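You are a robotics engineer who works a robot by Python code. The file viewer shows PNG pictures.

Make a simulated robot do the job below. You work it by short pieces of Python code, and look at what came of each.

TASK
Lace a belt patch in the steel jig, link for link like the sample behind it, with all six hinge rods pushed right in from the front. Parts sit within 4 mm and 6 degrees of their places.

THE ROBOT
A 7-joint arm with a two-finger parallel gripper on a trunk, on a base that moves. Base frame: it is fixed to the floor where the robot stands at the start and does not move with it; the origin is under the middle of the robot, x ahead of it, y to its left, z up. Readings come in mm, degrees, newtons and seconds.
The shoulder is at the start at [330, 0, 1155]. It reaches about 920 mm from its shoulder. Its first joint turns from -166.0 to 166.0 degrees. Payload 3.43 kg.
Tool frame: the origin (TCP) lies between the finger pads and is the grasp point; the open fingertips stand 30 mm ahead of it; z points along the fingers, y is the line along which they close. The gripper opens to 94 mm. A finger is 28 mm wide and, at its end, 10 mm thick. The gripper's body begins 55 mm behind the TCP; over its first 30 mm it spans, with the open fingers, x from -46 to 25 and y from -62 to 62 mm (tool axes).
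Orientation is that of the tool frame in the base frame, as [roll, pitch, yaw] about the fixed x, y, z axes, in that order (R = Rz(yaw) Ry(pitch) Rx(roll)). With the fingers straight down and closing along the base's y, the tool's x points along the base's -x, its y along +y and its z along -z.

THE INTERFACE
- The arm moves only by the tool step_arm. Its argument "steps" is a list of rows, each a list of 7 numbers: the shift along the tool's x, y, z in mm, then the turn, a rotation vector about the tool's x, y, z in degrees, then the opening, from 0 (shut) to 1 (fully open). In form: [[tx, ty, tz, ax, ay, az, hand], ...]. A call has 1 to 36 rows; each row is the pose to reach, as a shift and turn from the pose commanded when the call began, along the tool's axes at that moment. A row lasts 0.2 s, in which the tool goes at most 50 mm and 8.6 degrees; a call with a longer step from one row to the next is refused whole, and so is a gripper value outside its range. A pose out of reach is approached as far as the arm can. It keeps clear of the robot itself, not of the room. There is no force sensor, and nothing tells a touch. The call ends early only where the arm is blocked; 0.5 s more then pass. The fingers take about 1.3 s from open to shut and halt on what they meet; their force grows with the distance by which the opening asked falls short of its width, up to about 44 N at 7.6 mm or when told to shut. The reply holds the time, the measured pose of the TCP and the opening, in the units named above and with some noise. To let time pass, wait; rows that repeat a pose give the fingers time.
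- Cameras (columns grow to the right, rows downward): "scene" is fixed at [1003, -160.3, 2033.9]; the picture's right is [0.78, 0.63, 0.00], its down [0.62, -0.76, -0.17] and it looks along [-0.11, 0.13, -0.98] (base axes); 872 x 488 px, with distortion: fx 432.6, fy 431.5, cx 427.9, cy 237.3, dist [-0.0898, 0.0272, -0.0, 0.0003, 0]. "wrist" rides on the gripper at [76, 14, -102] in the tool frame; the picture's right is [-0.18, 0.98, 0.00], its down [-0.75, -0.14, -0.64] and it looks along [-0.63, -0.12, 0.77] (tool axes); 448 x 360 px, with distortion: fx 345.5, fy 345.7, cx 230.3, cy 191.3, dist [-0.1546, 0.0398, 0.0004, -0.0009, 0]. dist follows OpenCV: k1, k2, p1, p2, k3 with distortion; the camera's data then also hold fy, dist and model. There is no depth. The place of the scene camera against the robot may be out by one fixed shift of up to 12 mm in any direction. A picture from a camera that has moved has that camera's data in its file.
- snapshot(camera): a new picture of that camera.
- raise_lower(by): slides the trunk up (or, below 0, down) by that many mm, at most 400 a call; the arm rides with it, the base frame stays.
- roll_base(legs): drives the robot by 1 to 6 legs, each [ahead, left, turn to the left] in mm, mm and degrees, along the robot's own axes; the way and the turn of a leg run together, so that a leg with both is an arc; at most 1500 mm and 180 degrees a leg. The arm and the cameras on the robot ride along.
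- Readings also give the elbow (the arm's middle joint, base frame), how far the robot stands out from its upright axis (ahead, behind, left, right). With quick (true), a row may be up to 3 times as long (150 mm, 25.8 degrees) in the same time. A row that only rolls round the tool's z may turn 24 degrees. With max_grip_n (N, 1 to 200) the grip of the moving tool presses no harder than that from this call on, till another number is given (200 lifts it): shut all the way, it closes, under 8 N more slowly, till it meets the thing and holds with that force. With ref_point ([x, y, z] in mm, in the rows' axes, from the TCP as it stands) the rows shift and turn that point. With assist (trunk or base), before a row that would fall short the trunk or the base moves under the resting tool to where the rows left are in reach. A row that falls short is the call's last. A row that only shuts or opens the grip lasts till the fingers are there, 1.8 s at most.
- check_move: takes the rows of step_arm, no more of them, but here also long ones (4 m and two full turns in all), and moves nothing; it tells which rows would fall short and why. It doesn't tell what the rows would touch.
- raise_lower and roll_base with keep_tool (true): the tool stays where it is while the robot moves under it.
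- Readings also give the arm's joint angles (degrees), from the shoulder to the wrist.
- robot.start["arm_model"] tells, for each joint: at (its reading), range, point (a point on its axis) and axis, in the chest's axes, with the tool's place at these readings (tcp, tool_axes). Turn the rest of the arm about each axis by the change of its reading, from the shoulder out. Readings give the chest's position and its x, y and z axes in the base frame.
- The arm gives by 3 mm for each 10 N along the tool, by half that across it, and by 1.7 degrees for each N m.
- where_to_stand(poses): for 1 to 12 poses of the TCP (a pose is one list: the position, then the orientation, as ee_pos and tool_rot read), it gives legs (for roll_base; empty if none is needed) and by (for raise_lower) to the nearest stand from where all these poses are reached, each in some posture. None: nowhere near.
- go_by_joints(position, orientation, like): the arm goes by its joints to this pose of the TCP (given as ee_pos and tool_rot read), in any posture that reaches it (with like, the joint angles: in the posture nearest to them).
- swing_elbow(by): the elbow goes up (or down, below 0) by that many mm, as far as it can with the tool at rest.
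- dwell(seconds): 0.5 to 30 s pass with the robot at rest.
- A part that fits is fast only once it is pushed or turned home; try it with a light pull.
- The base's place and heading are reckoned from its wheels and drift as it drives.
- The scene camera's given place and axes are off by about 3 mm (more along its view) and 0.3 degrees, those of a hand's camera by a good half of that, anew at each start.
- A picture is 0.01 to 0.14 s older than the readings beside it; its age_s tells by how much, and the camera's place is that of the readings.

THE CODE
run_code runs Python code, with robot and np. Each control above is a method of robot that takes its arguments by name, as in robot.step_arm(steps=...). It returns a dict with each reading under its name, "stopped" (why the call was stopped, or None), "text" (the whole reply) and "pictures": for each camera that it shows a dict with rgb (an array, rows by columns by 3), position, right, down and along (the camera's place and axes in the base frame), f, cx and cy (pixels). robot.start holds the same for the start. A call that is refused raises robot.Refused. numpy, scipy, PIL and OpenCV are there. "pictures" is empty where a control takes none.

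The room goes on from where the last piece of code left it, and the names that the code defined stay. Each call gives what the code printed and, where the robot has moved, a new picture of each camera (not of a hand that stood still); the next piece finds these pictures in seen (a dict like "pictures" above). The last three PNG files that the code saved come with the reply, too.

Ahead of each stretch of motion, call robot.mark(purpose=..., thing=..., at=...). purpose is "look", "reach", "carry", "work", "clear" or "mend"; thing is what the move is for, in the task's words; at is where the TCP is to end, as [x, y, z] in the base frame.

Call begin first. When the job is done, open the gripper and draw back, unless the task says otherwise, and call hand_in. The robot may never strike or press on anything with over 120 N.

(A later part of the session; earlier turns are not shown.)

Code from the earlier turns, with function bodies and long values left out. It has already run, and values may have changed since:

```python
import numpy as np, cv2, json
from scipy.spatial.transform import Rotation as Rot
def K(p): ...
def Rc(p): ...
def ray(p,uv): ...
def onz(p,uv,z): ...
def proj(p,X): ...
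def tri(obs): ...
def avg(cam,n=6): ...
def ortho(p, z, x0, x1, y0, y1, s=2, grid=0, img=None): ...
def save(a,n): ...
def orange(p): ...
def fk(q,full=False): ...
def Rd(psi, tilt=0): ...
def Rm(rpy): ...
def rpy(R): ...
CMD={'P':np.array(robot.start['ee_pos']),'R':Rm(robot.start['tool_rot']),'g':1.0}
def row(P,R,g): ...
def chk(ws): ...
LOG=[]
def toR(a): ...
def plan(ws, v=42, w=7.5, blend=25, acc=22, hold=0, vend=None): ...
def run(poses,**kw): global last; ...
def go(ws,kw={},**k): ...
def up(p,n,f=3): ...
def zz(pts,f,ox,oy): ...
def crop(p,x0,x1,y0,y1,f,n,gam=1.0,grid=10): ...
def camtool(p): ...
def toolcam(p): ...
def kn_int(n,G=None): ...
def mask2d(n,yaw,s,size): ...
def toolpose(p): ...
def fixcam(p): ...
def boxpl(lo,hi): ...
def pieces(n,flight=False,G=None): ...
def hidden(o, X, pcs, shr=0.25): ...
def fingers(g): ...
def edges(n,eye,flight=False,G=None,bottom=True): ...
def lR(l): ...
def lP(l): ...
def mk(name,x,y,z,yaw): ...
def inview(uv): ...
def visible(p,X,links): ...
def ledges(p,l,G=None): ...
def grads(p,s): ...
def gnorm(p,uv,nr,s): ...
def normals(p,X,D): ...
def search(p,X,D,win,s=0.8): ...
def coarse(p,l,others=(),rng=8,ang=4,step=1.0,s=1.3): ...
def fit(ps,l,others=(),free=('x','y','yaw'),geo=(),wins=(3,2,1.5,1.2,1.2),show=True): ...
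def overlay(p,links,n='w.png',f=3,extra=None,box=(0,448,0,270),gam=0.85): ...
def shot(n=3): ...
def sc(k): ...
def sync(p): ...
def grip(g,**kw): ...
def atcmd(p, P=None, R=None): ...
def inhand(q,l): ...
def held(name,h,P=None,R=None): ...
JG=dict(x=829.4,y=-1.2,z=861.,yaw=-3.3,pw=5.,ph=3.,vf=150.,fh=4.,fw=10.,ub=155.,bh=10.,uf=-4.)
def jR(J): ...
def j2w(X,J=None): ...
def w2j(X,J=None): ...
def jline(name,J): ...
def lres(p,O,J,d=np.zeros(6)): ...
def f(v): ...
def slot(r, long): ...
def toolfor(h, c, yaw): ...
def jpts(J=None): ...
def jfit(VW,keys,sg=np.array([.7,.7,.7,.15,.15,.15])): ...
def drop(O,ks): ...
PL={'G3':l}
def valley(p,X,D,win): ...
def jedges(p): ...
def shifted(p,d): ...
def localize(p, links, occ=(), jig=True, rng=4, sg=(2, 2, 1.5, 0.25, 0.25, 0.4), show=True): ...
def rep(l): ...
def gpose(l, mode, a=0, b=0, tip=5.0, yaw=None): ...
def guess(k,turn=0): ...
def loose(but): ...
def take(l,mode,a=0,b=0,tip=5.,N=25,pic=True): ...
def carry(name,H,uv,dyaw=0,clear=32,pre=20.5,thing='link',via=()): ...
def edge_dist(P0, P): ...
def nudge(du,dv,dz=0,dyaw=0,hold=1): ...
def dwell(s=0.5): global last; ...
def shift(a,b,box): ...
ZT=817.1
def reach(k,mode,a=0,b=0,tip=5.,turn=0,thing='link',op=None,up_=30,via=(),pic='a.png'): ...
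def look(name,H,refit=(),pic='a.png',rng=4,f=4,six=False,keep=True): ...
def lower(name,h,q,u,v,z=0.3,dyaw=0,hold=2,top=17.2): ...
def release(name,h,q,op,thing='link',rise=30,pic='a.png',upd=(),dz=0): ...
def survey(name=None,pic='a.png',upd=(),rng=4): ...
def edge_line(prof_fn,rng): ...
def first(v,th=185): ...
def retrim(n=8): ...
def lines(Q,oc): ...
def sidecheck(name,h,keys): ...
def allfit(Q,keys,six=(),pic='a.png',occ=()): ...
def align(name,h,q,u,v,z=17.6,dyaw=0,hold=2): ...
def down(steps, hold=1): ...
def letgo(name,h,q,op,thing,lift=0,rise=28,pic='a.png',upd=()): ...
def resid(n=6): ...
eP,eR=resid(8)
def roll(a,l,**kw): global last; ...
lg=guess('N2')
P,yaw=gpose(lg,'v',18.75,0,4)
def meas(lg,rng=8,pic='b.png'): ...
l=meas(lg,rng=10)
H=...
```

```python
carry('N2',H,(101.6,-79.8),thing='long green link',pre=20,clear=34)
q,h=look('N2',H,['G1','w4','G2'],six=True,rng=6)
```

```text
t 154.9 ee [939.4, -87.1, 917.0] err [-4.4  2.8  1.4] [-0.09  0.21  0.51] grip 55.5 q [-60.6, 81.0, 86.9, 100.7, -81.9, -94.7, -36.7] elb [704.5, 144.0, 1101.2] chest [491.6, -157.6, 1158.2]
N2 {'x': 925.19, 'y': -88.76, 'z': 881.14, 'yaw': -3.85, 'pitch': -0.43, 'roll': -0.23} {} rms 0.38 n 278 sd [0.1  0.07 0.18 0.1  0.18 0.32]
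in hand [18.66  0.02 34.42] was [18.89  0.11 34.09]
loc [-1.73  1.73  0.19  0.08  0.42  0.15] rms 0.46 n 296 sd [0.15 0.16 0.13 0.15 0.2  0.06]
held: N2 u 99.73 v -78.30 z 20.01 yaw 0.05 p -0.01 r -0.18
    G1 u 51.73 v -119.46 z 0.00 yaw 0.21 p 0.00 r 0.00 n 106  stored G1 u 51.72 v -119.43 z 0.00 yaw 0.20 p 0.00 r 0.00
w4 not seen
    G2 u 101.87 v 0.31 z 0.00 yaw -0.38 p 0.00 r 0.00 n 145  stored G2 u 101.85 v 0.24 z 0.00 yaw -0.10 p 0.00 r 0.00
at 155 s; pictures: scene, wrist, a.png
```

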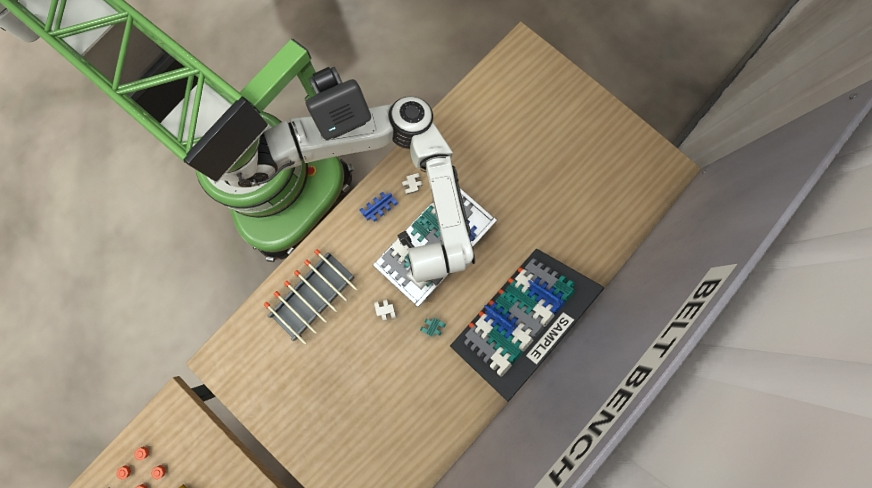

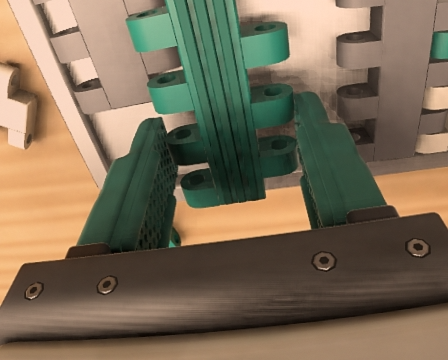

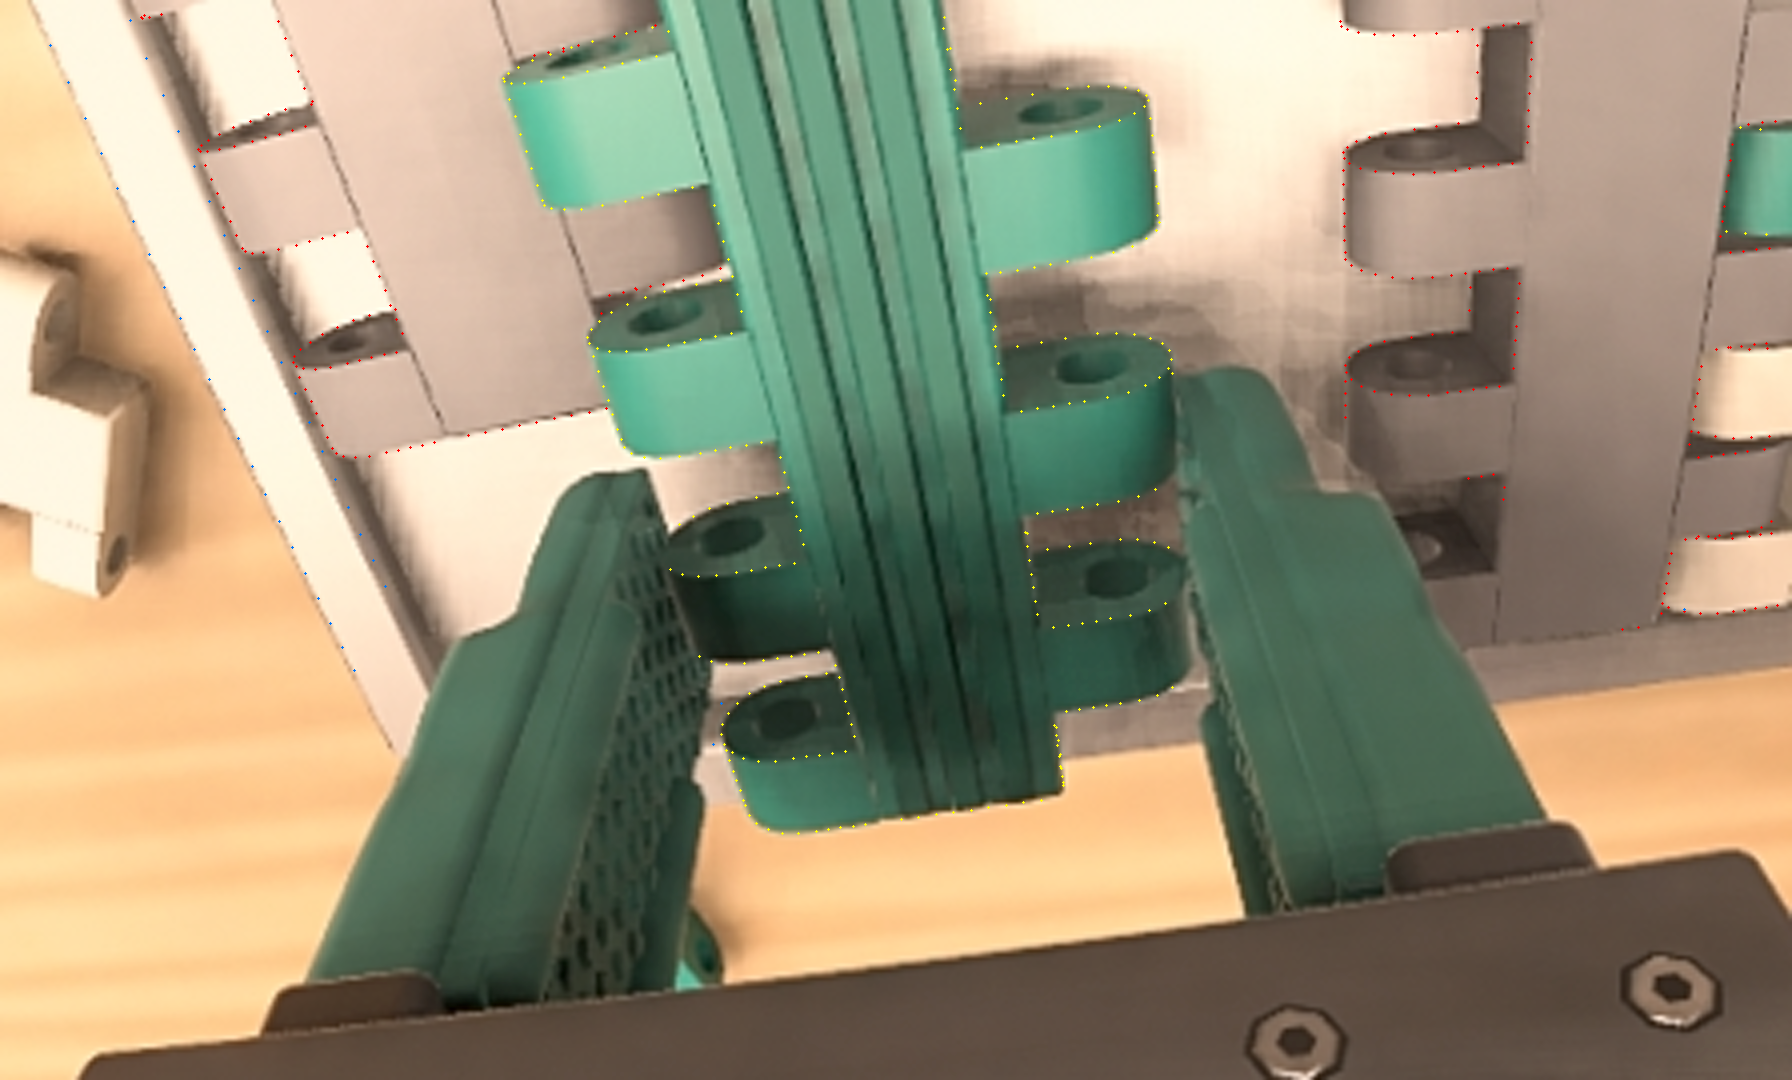

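```python
align('N2',h,q,101.6,-79.6,z=17.6)
q,h=look('N2',h,['G1','G2'],six=True,rng=4)
```

```text
shift [ 1.78 -1.44 -2.41] yaw -0.05
t 156.2 ee [942.1, -89.0, 913.1] err [-3.5  2.3 -0. ] [-0.09  0.21  0.56] grip 55.5 q [-60.3, 80.8, 87.1, 100.3, -81.6, -94.5, -36.7] elb [706.3, 144.4, 1096.8] chest [491.6, -157.6, 1158.2]
N2 {'x': 926.93, 'y': -90.18, 'z': 878.8, 'yaw': -3.88, 'pitch': -0.42, 'roll': -0.16} {} rms 0.40 n 280 sd [0.09 0.07 0.18 0.11 0.17 0.36]
in hand [18.7   0.02 34.35] was [18.66  0.02 34.42]
loc [-1.4   1.81 -0.6  -0.    0.58  0.17] rms 0.44 n 267 sd [0.15 0.14 0.13 0.13 0.21 0.06]
held: N2 u 101.79 v -79.56 z 16.93 yaw 0.04 p 0.16 r -0.20
    G1 u 51.73 v -119.44 z 0.00 yaw 0.22 p 0.00 r 0.00 n 100  stored G1 u 51.72 v -119.43 z 0.00 yaw 0.20 p 0.00 r 0.00
    G2 u 101.88 v 0.31 z 0.00 yaw -0.34 p 0.00 r 0.00 n 132  stored G2 u 101.85 v 0.24 z 0.00 yaw -0.10 p 0.00 r 0.00
at 156 s; pictures: scene, wrist, a.png
```

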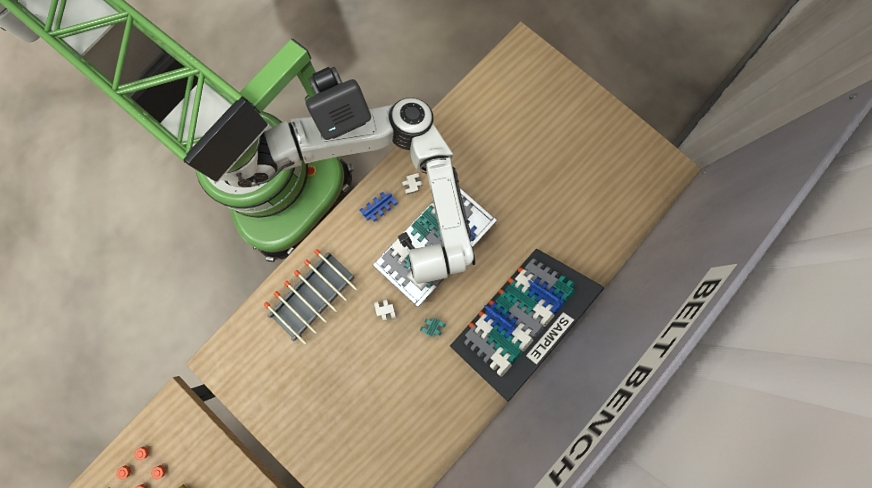

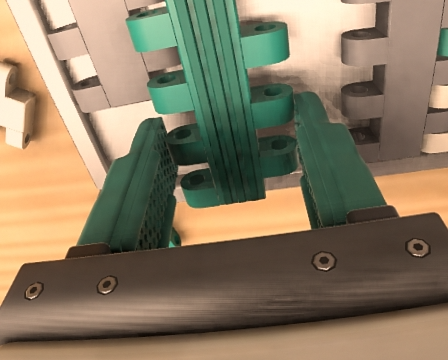

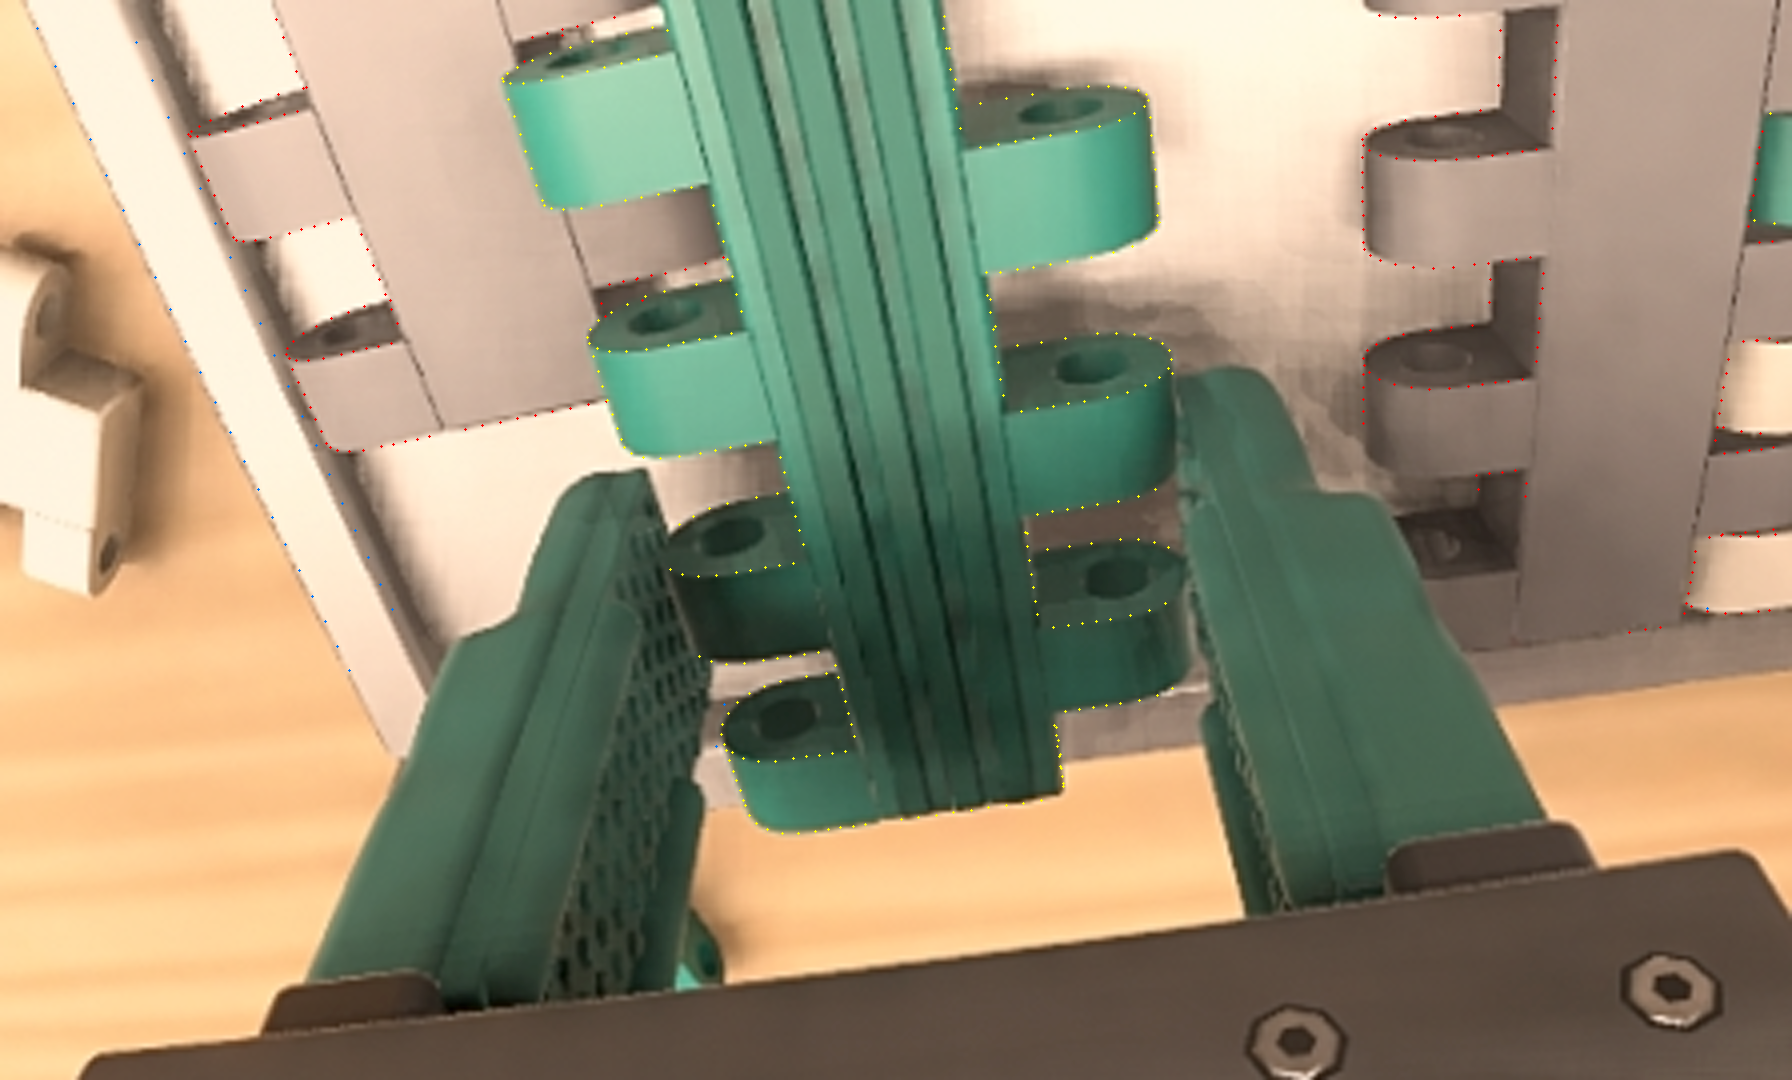

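```python
lower('N2',h,q,101.6,-79.6,z=8.5,hold=1)
q,h2=look('N2',h,['G1','G2'],six=True,rng=3)
```

```text
shift [-0.19 -0.04 -8.43] yaw -0.04
t 158.1 ee [940.9, -89.3, 906.3] err [-4.5  2.1  1.6] [-0.09  0.21  0.19] grip 55.5 q [-60.3, 80.0, 87.7, 100.2, -80.8, -94.1, -36.1] elb [704.9, 140.5, 1095.6] chest [491.6, -157.6, 1158.2]
N2 {'x': 926.75, 'y': -90.23, 'z': 870.34, 'yaw': -3.97, 'pitch': -0.45, 'roll': -0.37} {} rms 0.45 n 275 sd [0.15 0.09 0.26 0.14 0.23 0.39]
in hand [18.69 -0.   34.38] was [18.7   0.02 34.35]
loc [-1.7   1.38 -0.23  0.03  0.27 -0.27] rms 0.43 n 256 sd [0.11 0.11 0.12 0.12 0.19 0.05]
held: N2 u 101.52 v -79.90 z 8.74 yaw -0.49 p -0.18 r -0.35
    G1 u 51.74 v -119.43 z 0.00 yaw 0.13 p 0.00 r 0.00 n 116  stored G1 u 51.72 v -119.43 z 0.00 yaw 0.20 p 0.00 r 0.00
    G2 u 101.93 v 0.30 z 0.00 yaw -0.48 p 0.00 r 0.00 n 117  stored G2 u 101.85 v 0.24 z 0.00 yaw -0.10 p 0.00 r 0.00
at 158 s; pictures: scene, wrist, a.png
```

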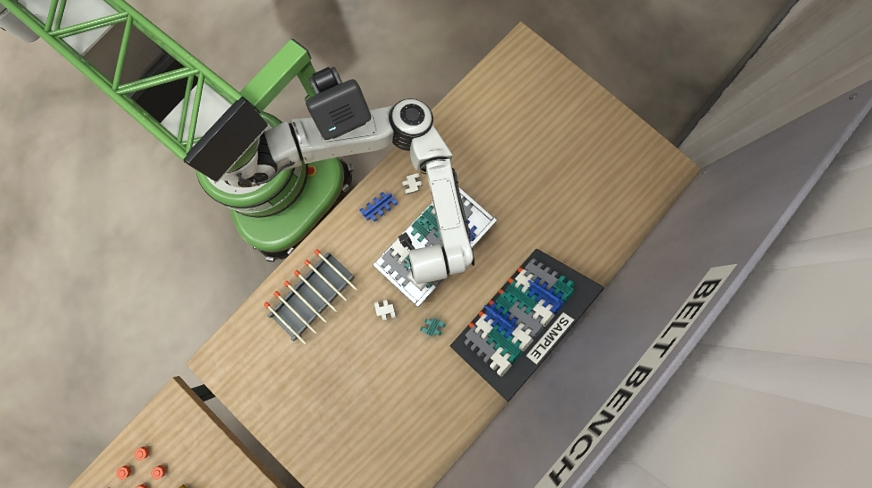

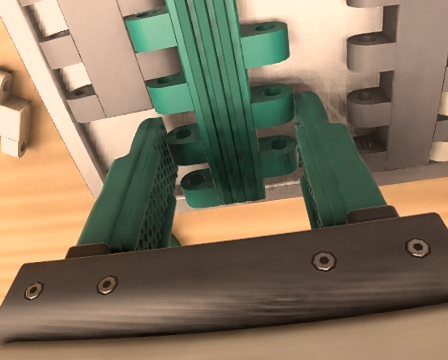

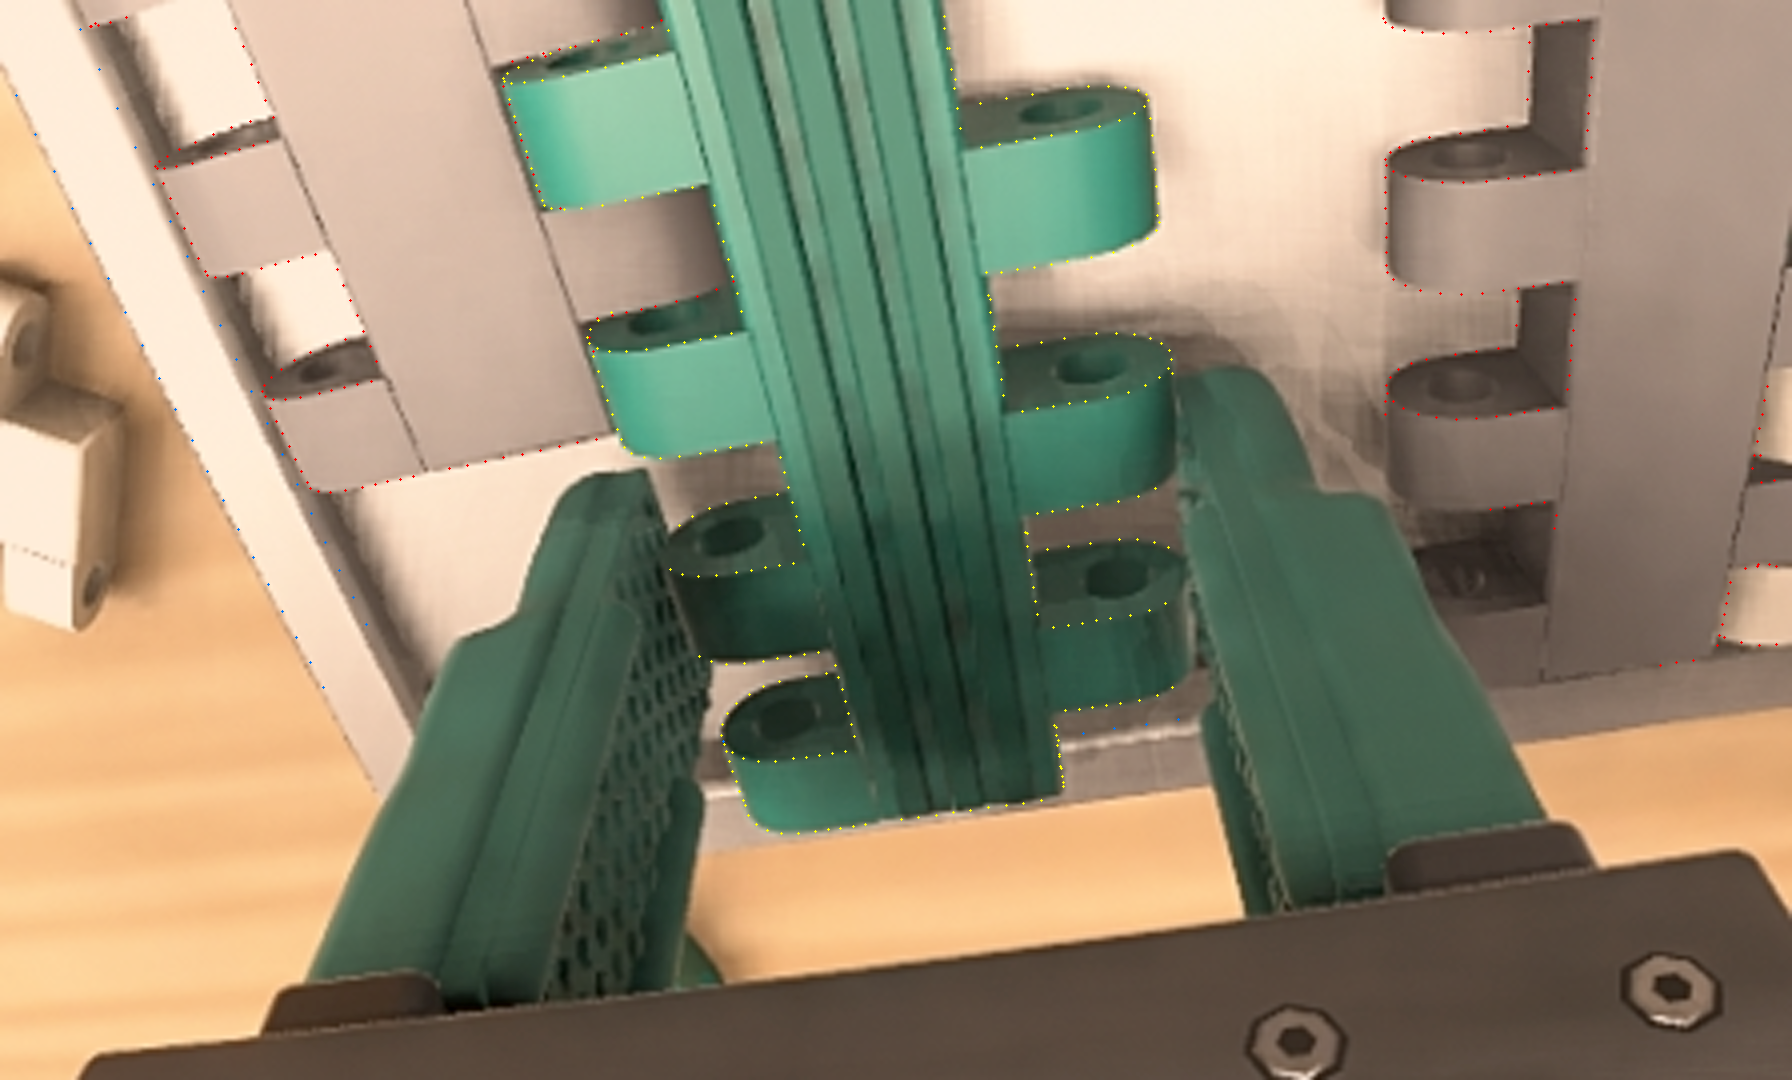

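```python
P0=CMD['P'].copy();R0=CMD['R'].copy()
d=jR(JG)@np.array([0.1,0.15,-8.3])
run([(P0+d*s,Rot.from_euler('z',0.25*s,degrees=True).as_matrix()@R0,0.) for s in (.25,.6,.88,1,1)])
q,h2=look('N2',h,['G1','G2'],six=True,rng=3)
```

```text
t 159.2 ee [941.2, -90.1, 897.8] err [-4.3  1.1  1.4] [0.01 0.2  0.24] grip 55.5 q [-60.4, 79.3, 88.2, 100.1, -79.9, -93.6, -36.5] elb [705.8, 137.4, 1089.8] chest [491.6, -157.6, 1158.2]
N2 {'x': 926.8, 'y': -90.14, 'z': 862.21, 'yaw': -3.73, 'pitch': -0.43, 'roll': -0.26} {} rms 0.48 n 269 sd [0.15 0.11 0.28 0.17 0.25 0.47]
in hand [18.75  0.02 34.21] was [18.7   0.02 34.35]
loc [-1.8   1.21 -0.01 -0.04  0.23 -0.05] rms 0.48 n 244 sd [0.08 0.12 0.13 0.14 0.19 0.06]
held: N2 u 101.51 v -80.09 z 0.82 yaw -0.03 p -0.21 r -0.31
    G1 u 51.75 v -119.35 z 0.00 yaw 0.13 p 0.00 r 0.00 n 129  stored G1 u 51.72 v -119.43 z 0.00 yaw 0.20 p 0.00 r 0.00
    G2 u 102.03 v 0.28 z 0.00 yaw -0.66 p 0.00 r 0.00 n 95  stored G2 u 101.85 v 0.24 z 0.00 yaw -0.10 p 0.00 r 0.00
at 159 s; pictures: scene, wrist, a.png
```

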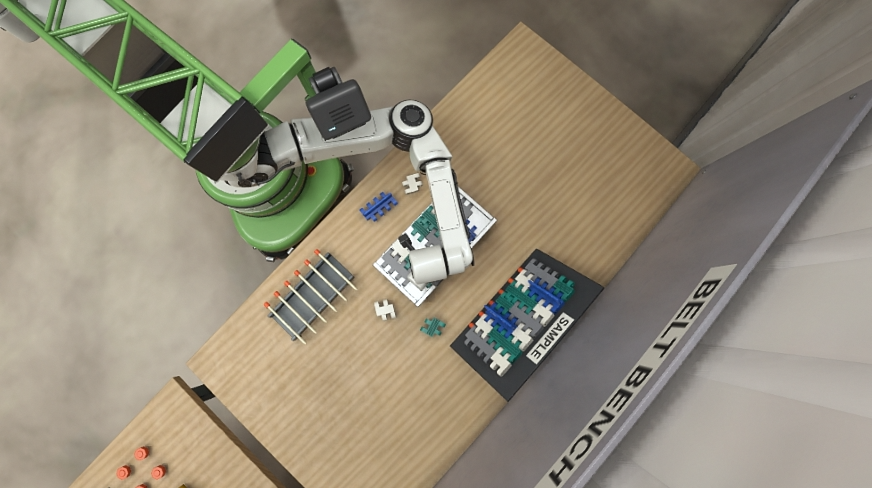

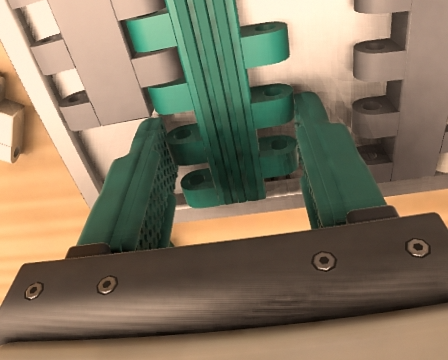

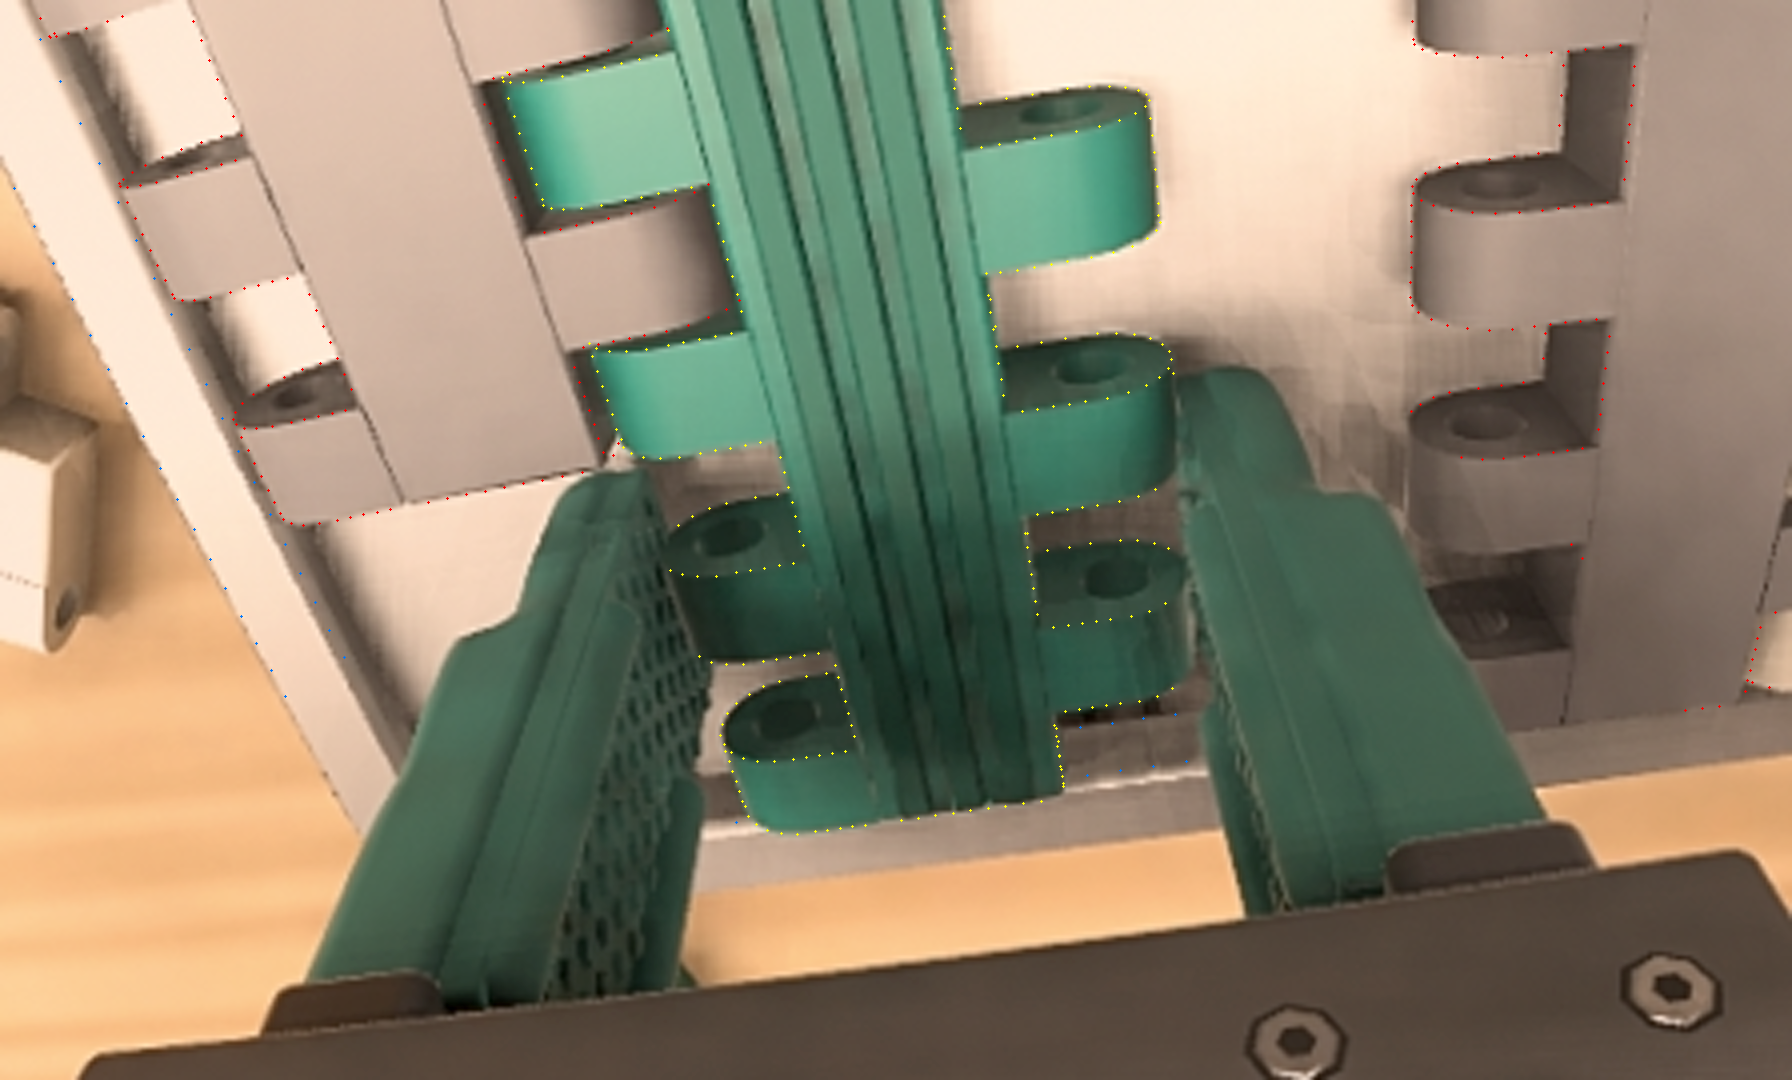

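```python
q=letgo('N2',h2,q,65,'long green link',rise=30)
```

```text
t 161.0 ee [941.9, -89.9, 927.7] err [-3.6  1.3  1.3] [0.01 0.2  0.24] grip 65.0 q [-60.1, 82.7, 86.0, 100.5, -83.7, -95.3, -37.1] elb [705.8, 145.2, 1109.7] chest [492.5, -157.3, 1151.5]
loc [-1.61  2.11  0.2  -0.36  0.05 -0.13] rms 0.54 n 318 sd [0.19 0.27 0.17 0.21 0.2  0.08]
    G2 u 101.85 v 0.40 z 0.00 yaw -0.21 p 0.00 r 0.00 n 134 rms 0.55  stored G2 u 101.85 v 0.24 z 0.00 yaw -0.10 p 0.00 r 0.00
    G1 u 51.75 v -119.42 z 0.00 yaw 0.16 p 0.00 r 0.00 n 116 rms 0.44  stored G1 u 51.72 v -119.43 z 0.00 yaw 0.20 p 0.00 r 0.00
    N2 u 101.50 v -79.62 z 0.00 yaw 0.04 p 0.00 r 0.00 n 284 rms 0.52  stored N2 u 101.51 v -80.09 z 0.00 yaw -0.03 p 0.00 r 0.00
      6dof N2 u 102.05 v -79.80 z -1.16 yaw -0.01 p -0.70 r -0.50
at 161 s; pictures: scene, wrist, a.png
```

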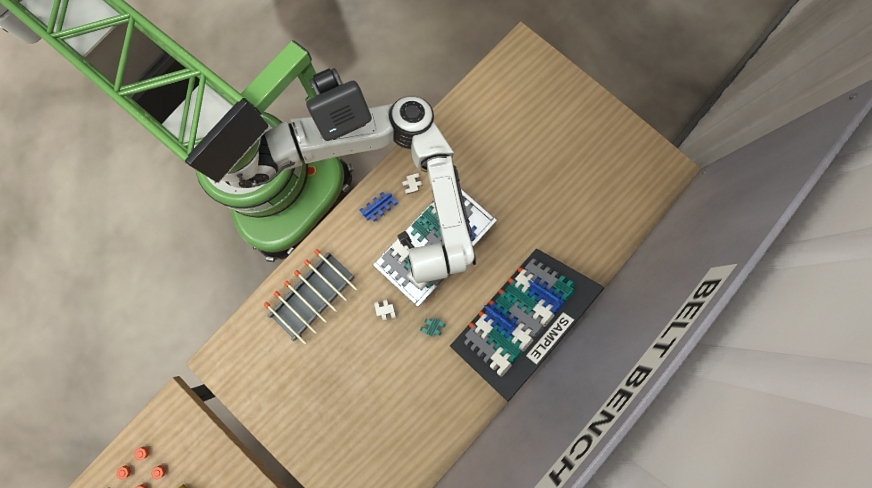

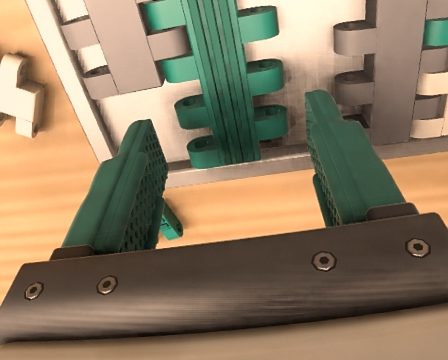

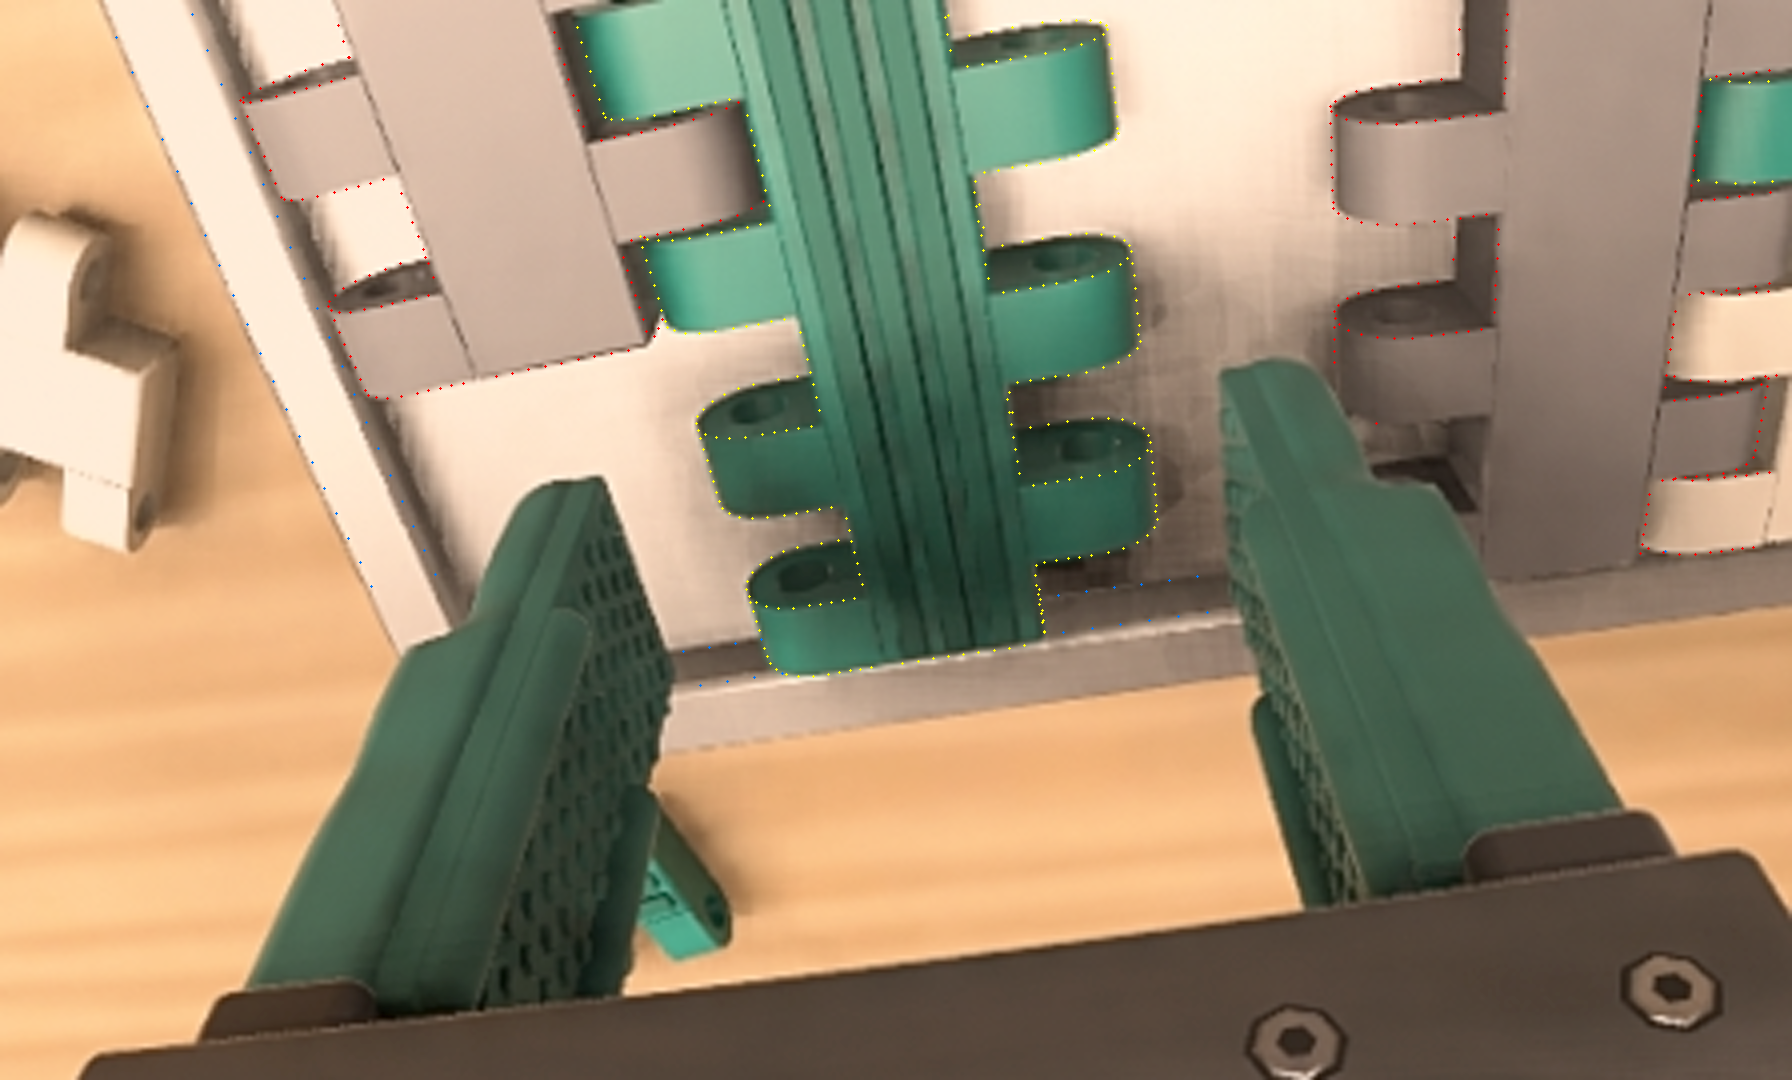

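```python
m=PL['N2']; c=j2w([101.5,-79.8,0]); m['x'],m['y']=c[0],c[1]
lg=guess('w5'); P,yaw=gpose(lg,'u',0,0,10.6); print(P,yaw)
r=chk([(P+[0,0,30],yaw),(P,yaw),(P+[0,0,90],yaw),(j2w([126.5,-119.7,60]),-93.75),(j2w([126.5,-119.7,48]),-93.75)])
lg2=guess('n2',180); P2,yaw2=gpose(lg2,'u',0,0,10.6); print(P2,yaw2)
r=chk([(j2w([126.5,-119.7,78]),-93.75),(P2+[0,0,70],-40),(P2,yaw2),(P2+[0,0,90],yaw2),(j2w([127,0,90]),50),(j2w([127,119.3,60]),86.25),(j2w([127,119.3,48]),86.25)])
lg3=guess('w1'); P3,yaw3=gpose(lg3,'u',0,0,10.6); print(P3,yaw3)
r=chk([(j2w([127,119.3,78]),86.25),(P3+[0,0,70],56),(P3,56),(P3+[0,0,90],56),(j2w([126.6,-40,60]),86.25),(j2w([126.6,-40,45]),86.25)])
```

```text
[ 918.37 -241.65  857.7 ] -37.3
every row is in reach
[1051.01 -193.51  857.7 ] 9.700000000000003
every row is in reach
[745.97  87.26 857.7 ] -124.3
every row is in reach
at 161 s; pictures: scene, wrist
```

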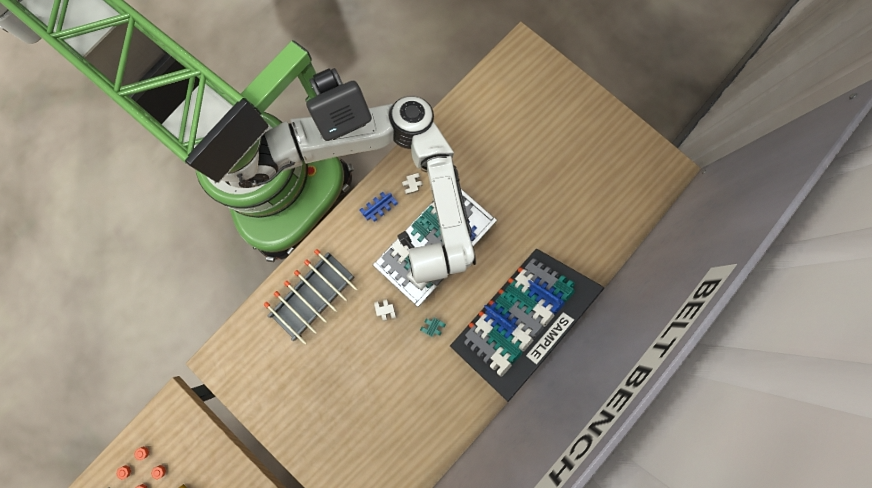

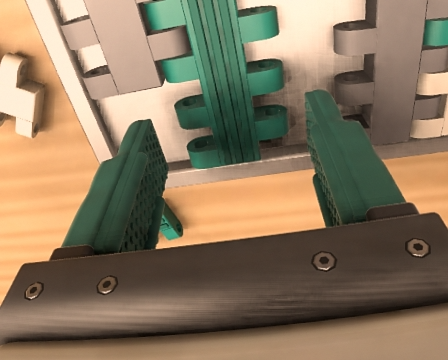

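```python
l=reach('w5','u',0,0,10.6,thing='short white link',op=72,up_=30)
```

```text
t 163.1 ee [914.9, -240.1, 890.3] err [-3.5  1.6  2.6] [-0.1  0.2  0.3] grip 72.0 q [-43.1, 79.3, 90.1, 104.9, -79.8, -92.7, -24.8] elb [782.4, 63.7, 1085.5] chest [491.2, -157.7, 1154.1]
w5 {'x': 917.11, 'y': -239.65, 'z': 815.99, 'yaw': 52.25} {} rms 0.45 n 185 sd [0.2  0.19 0.47 0.14]
guess 918.3685092127304 -241.65008375209385 52.7
at 163 s; pictures: scene, wrist, a.png
```

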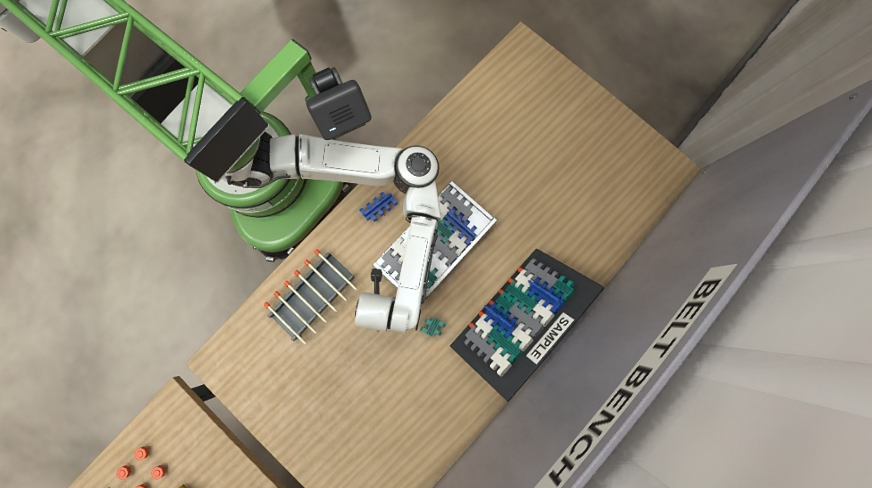

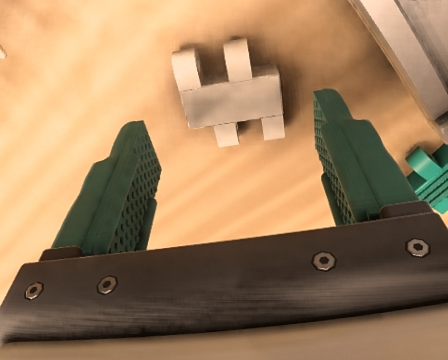

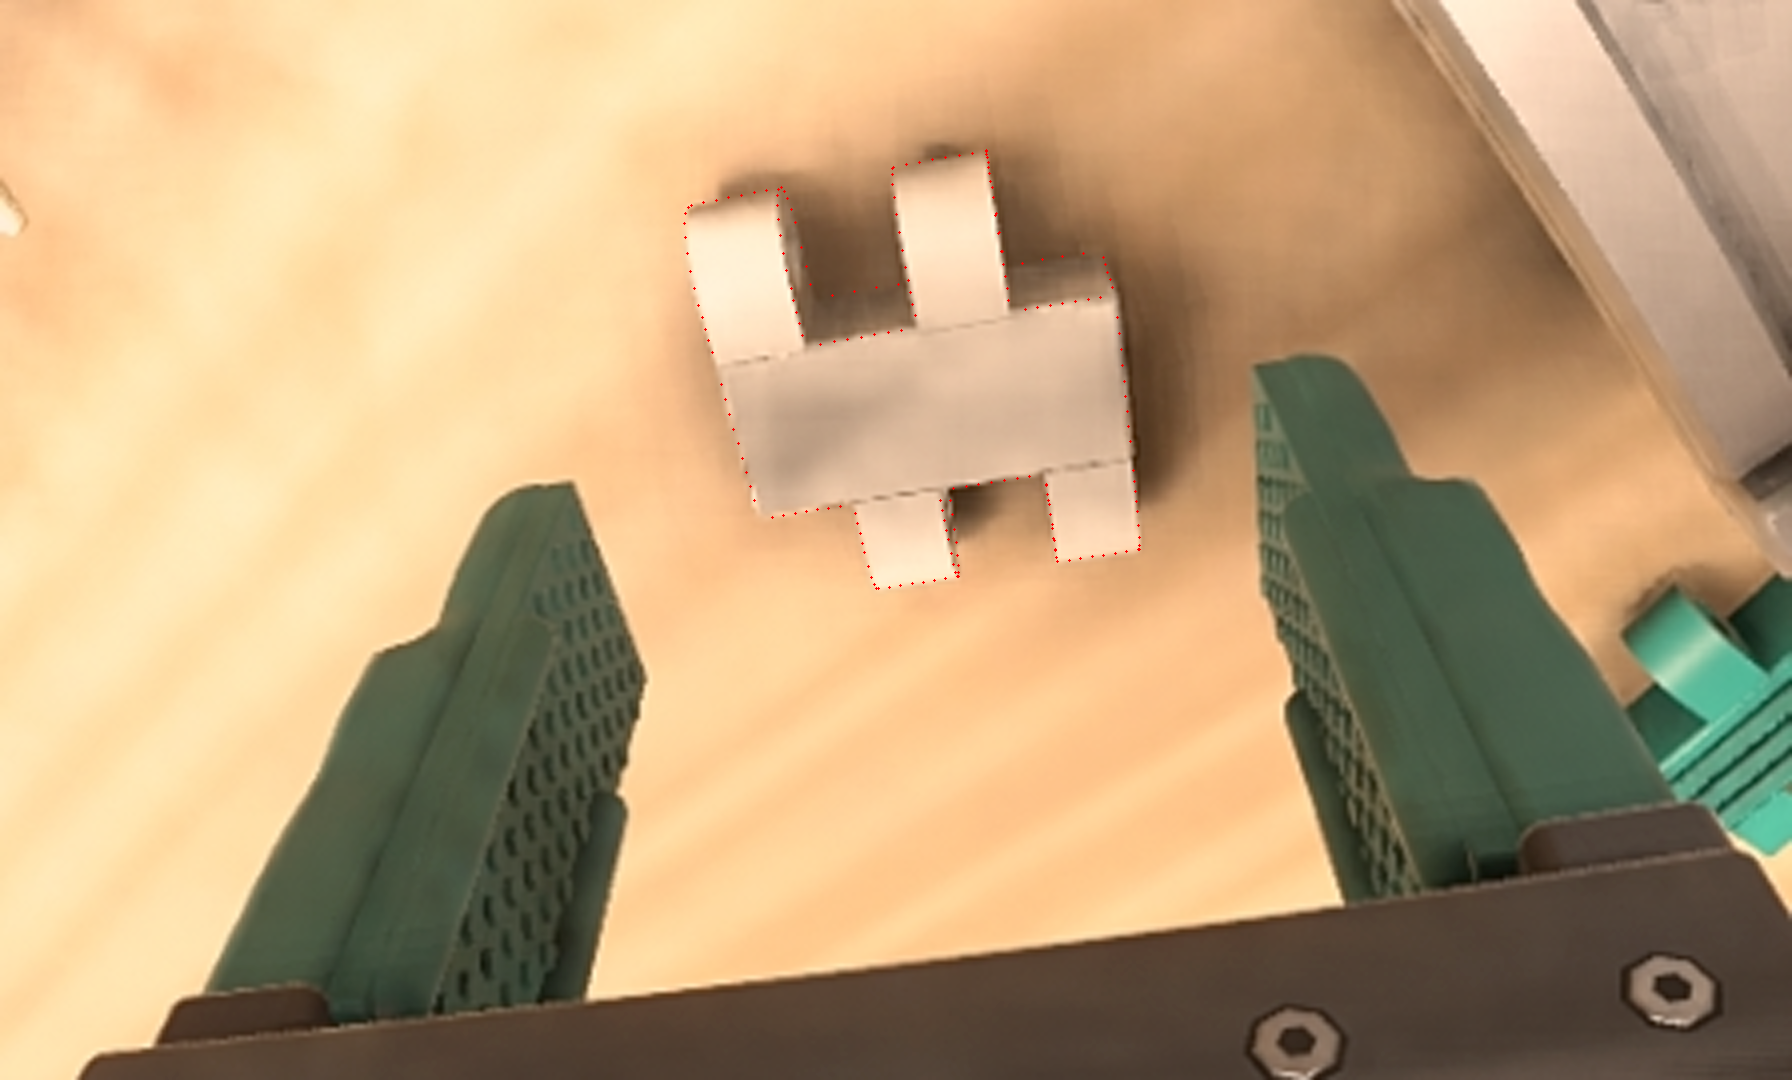

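```python
H=take(l,'u',0,0,10.6)
```

```text
t 165.9 ee [913.0, -237.9, 856.7] err [-4.1  1.7  0.1] [-0.2   0.4   0.45] grip 48.3 q [-43.7, 77.2, 93.2, 104.2, -77.1, -90.1, -23.6] elb [779.4, 62.1, 1071.1] chest [491.2, -157.7, 1154.0]
w5 {'x': 917.98, 'y': -240.31, 'z': 816.99, 'yaw': 52.14} {} rms 0.61 n 156 sd [0.19 0.22 0.5  0.19]
w5 {'x': 918.08, 'y': -240.45, 'z': 816.61, 'yaw': 52.27, 'pitch': 0.06, 'roll': -1.28} {} rms 0.52 n 158 sd [0.3  0.3  0.54 0.19 0.63 0.65]
in hand [-1.09  0.01 39.6 ]
at 166 s; pictures: scene, wrist, a.png
```

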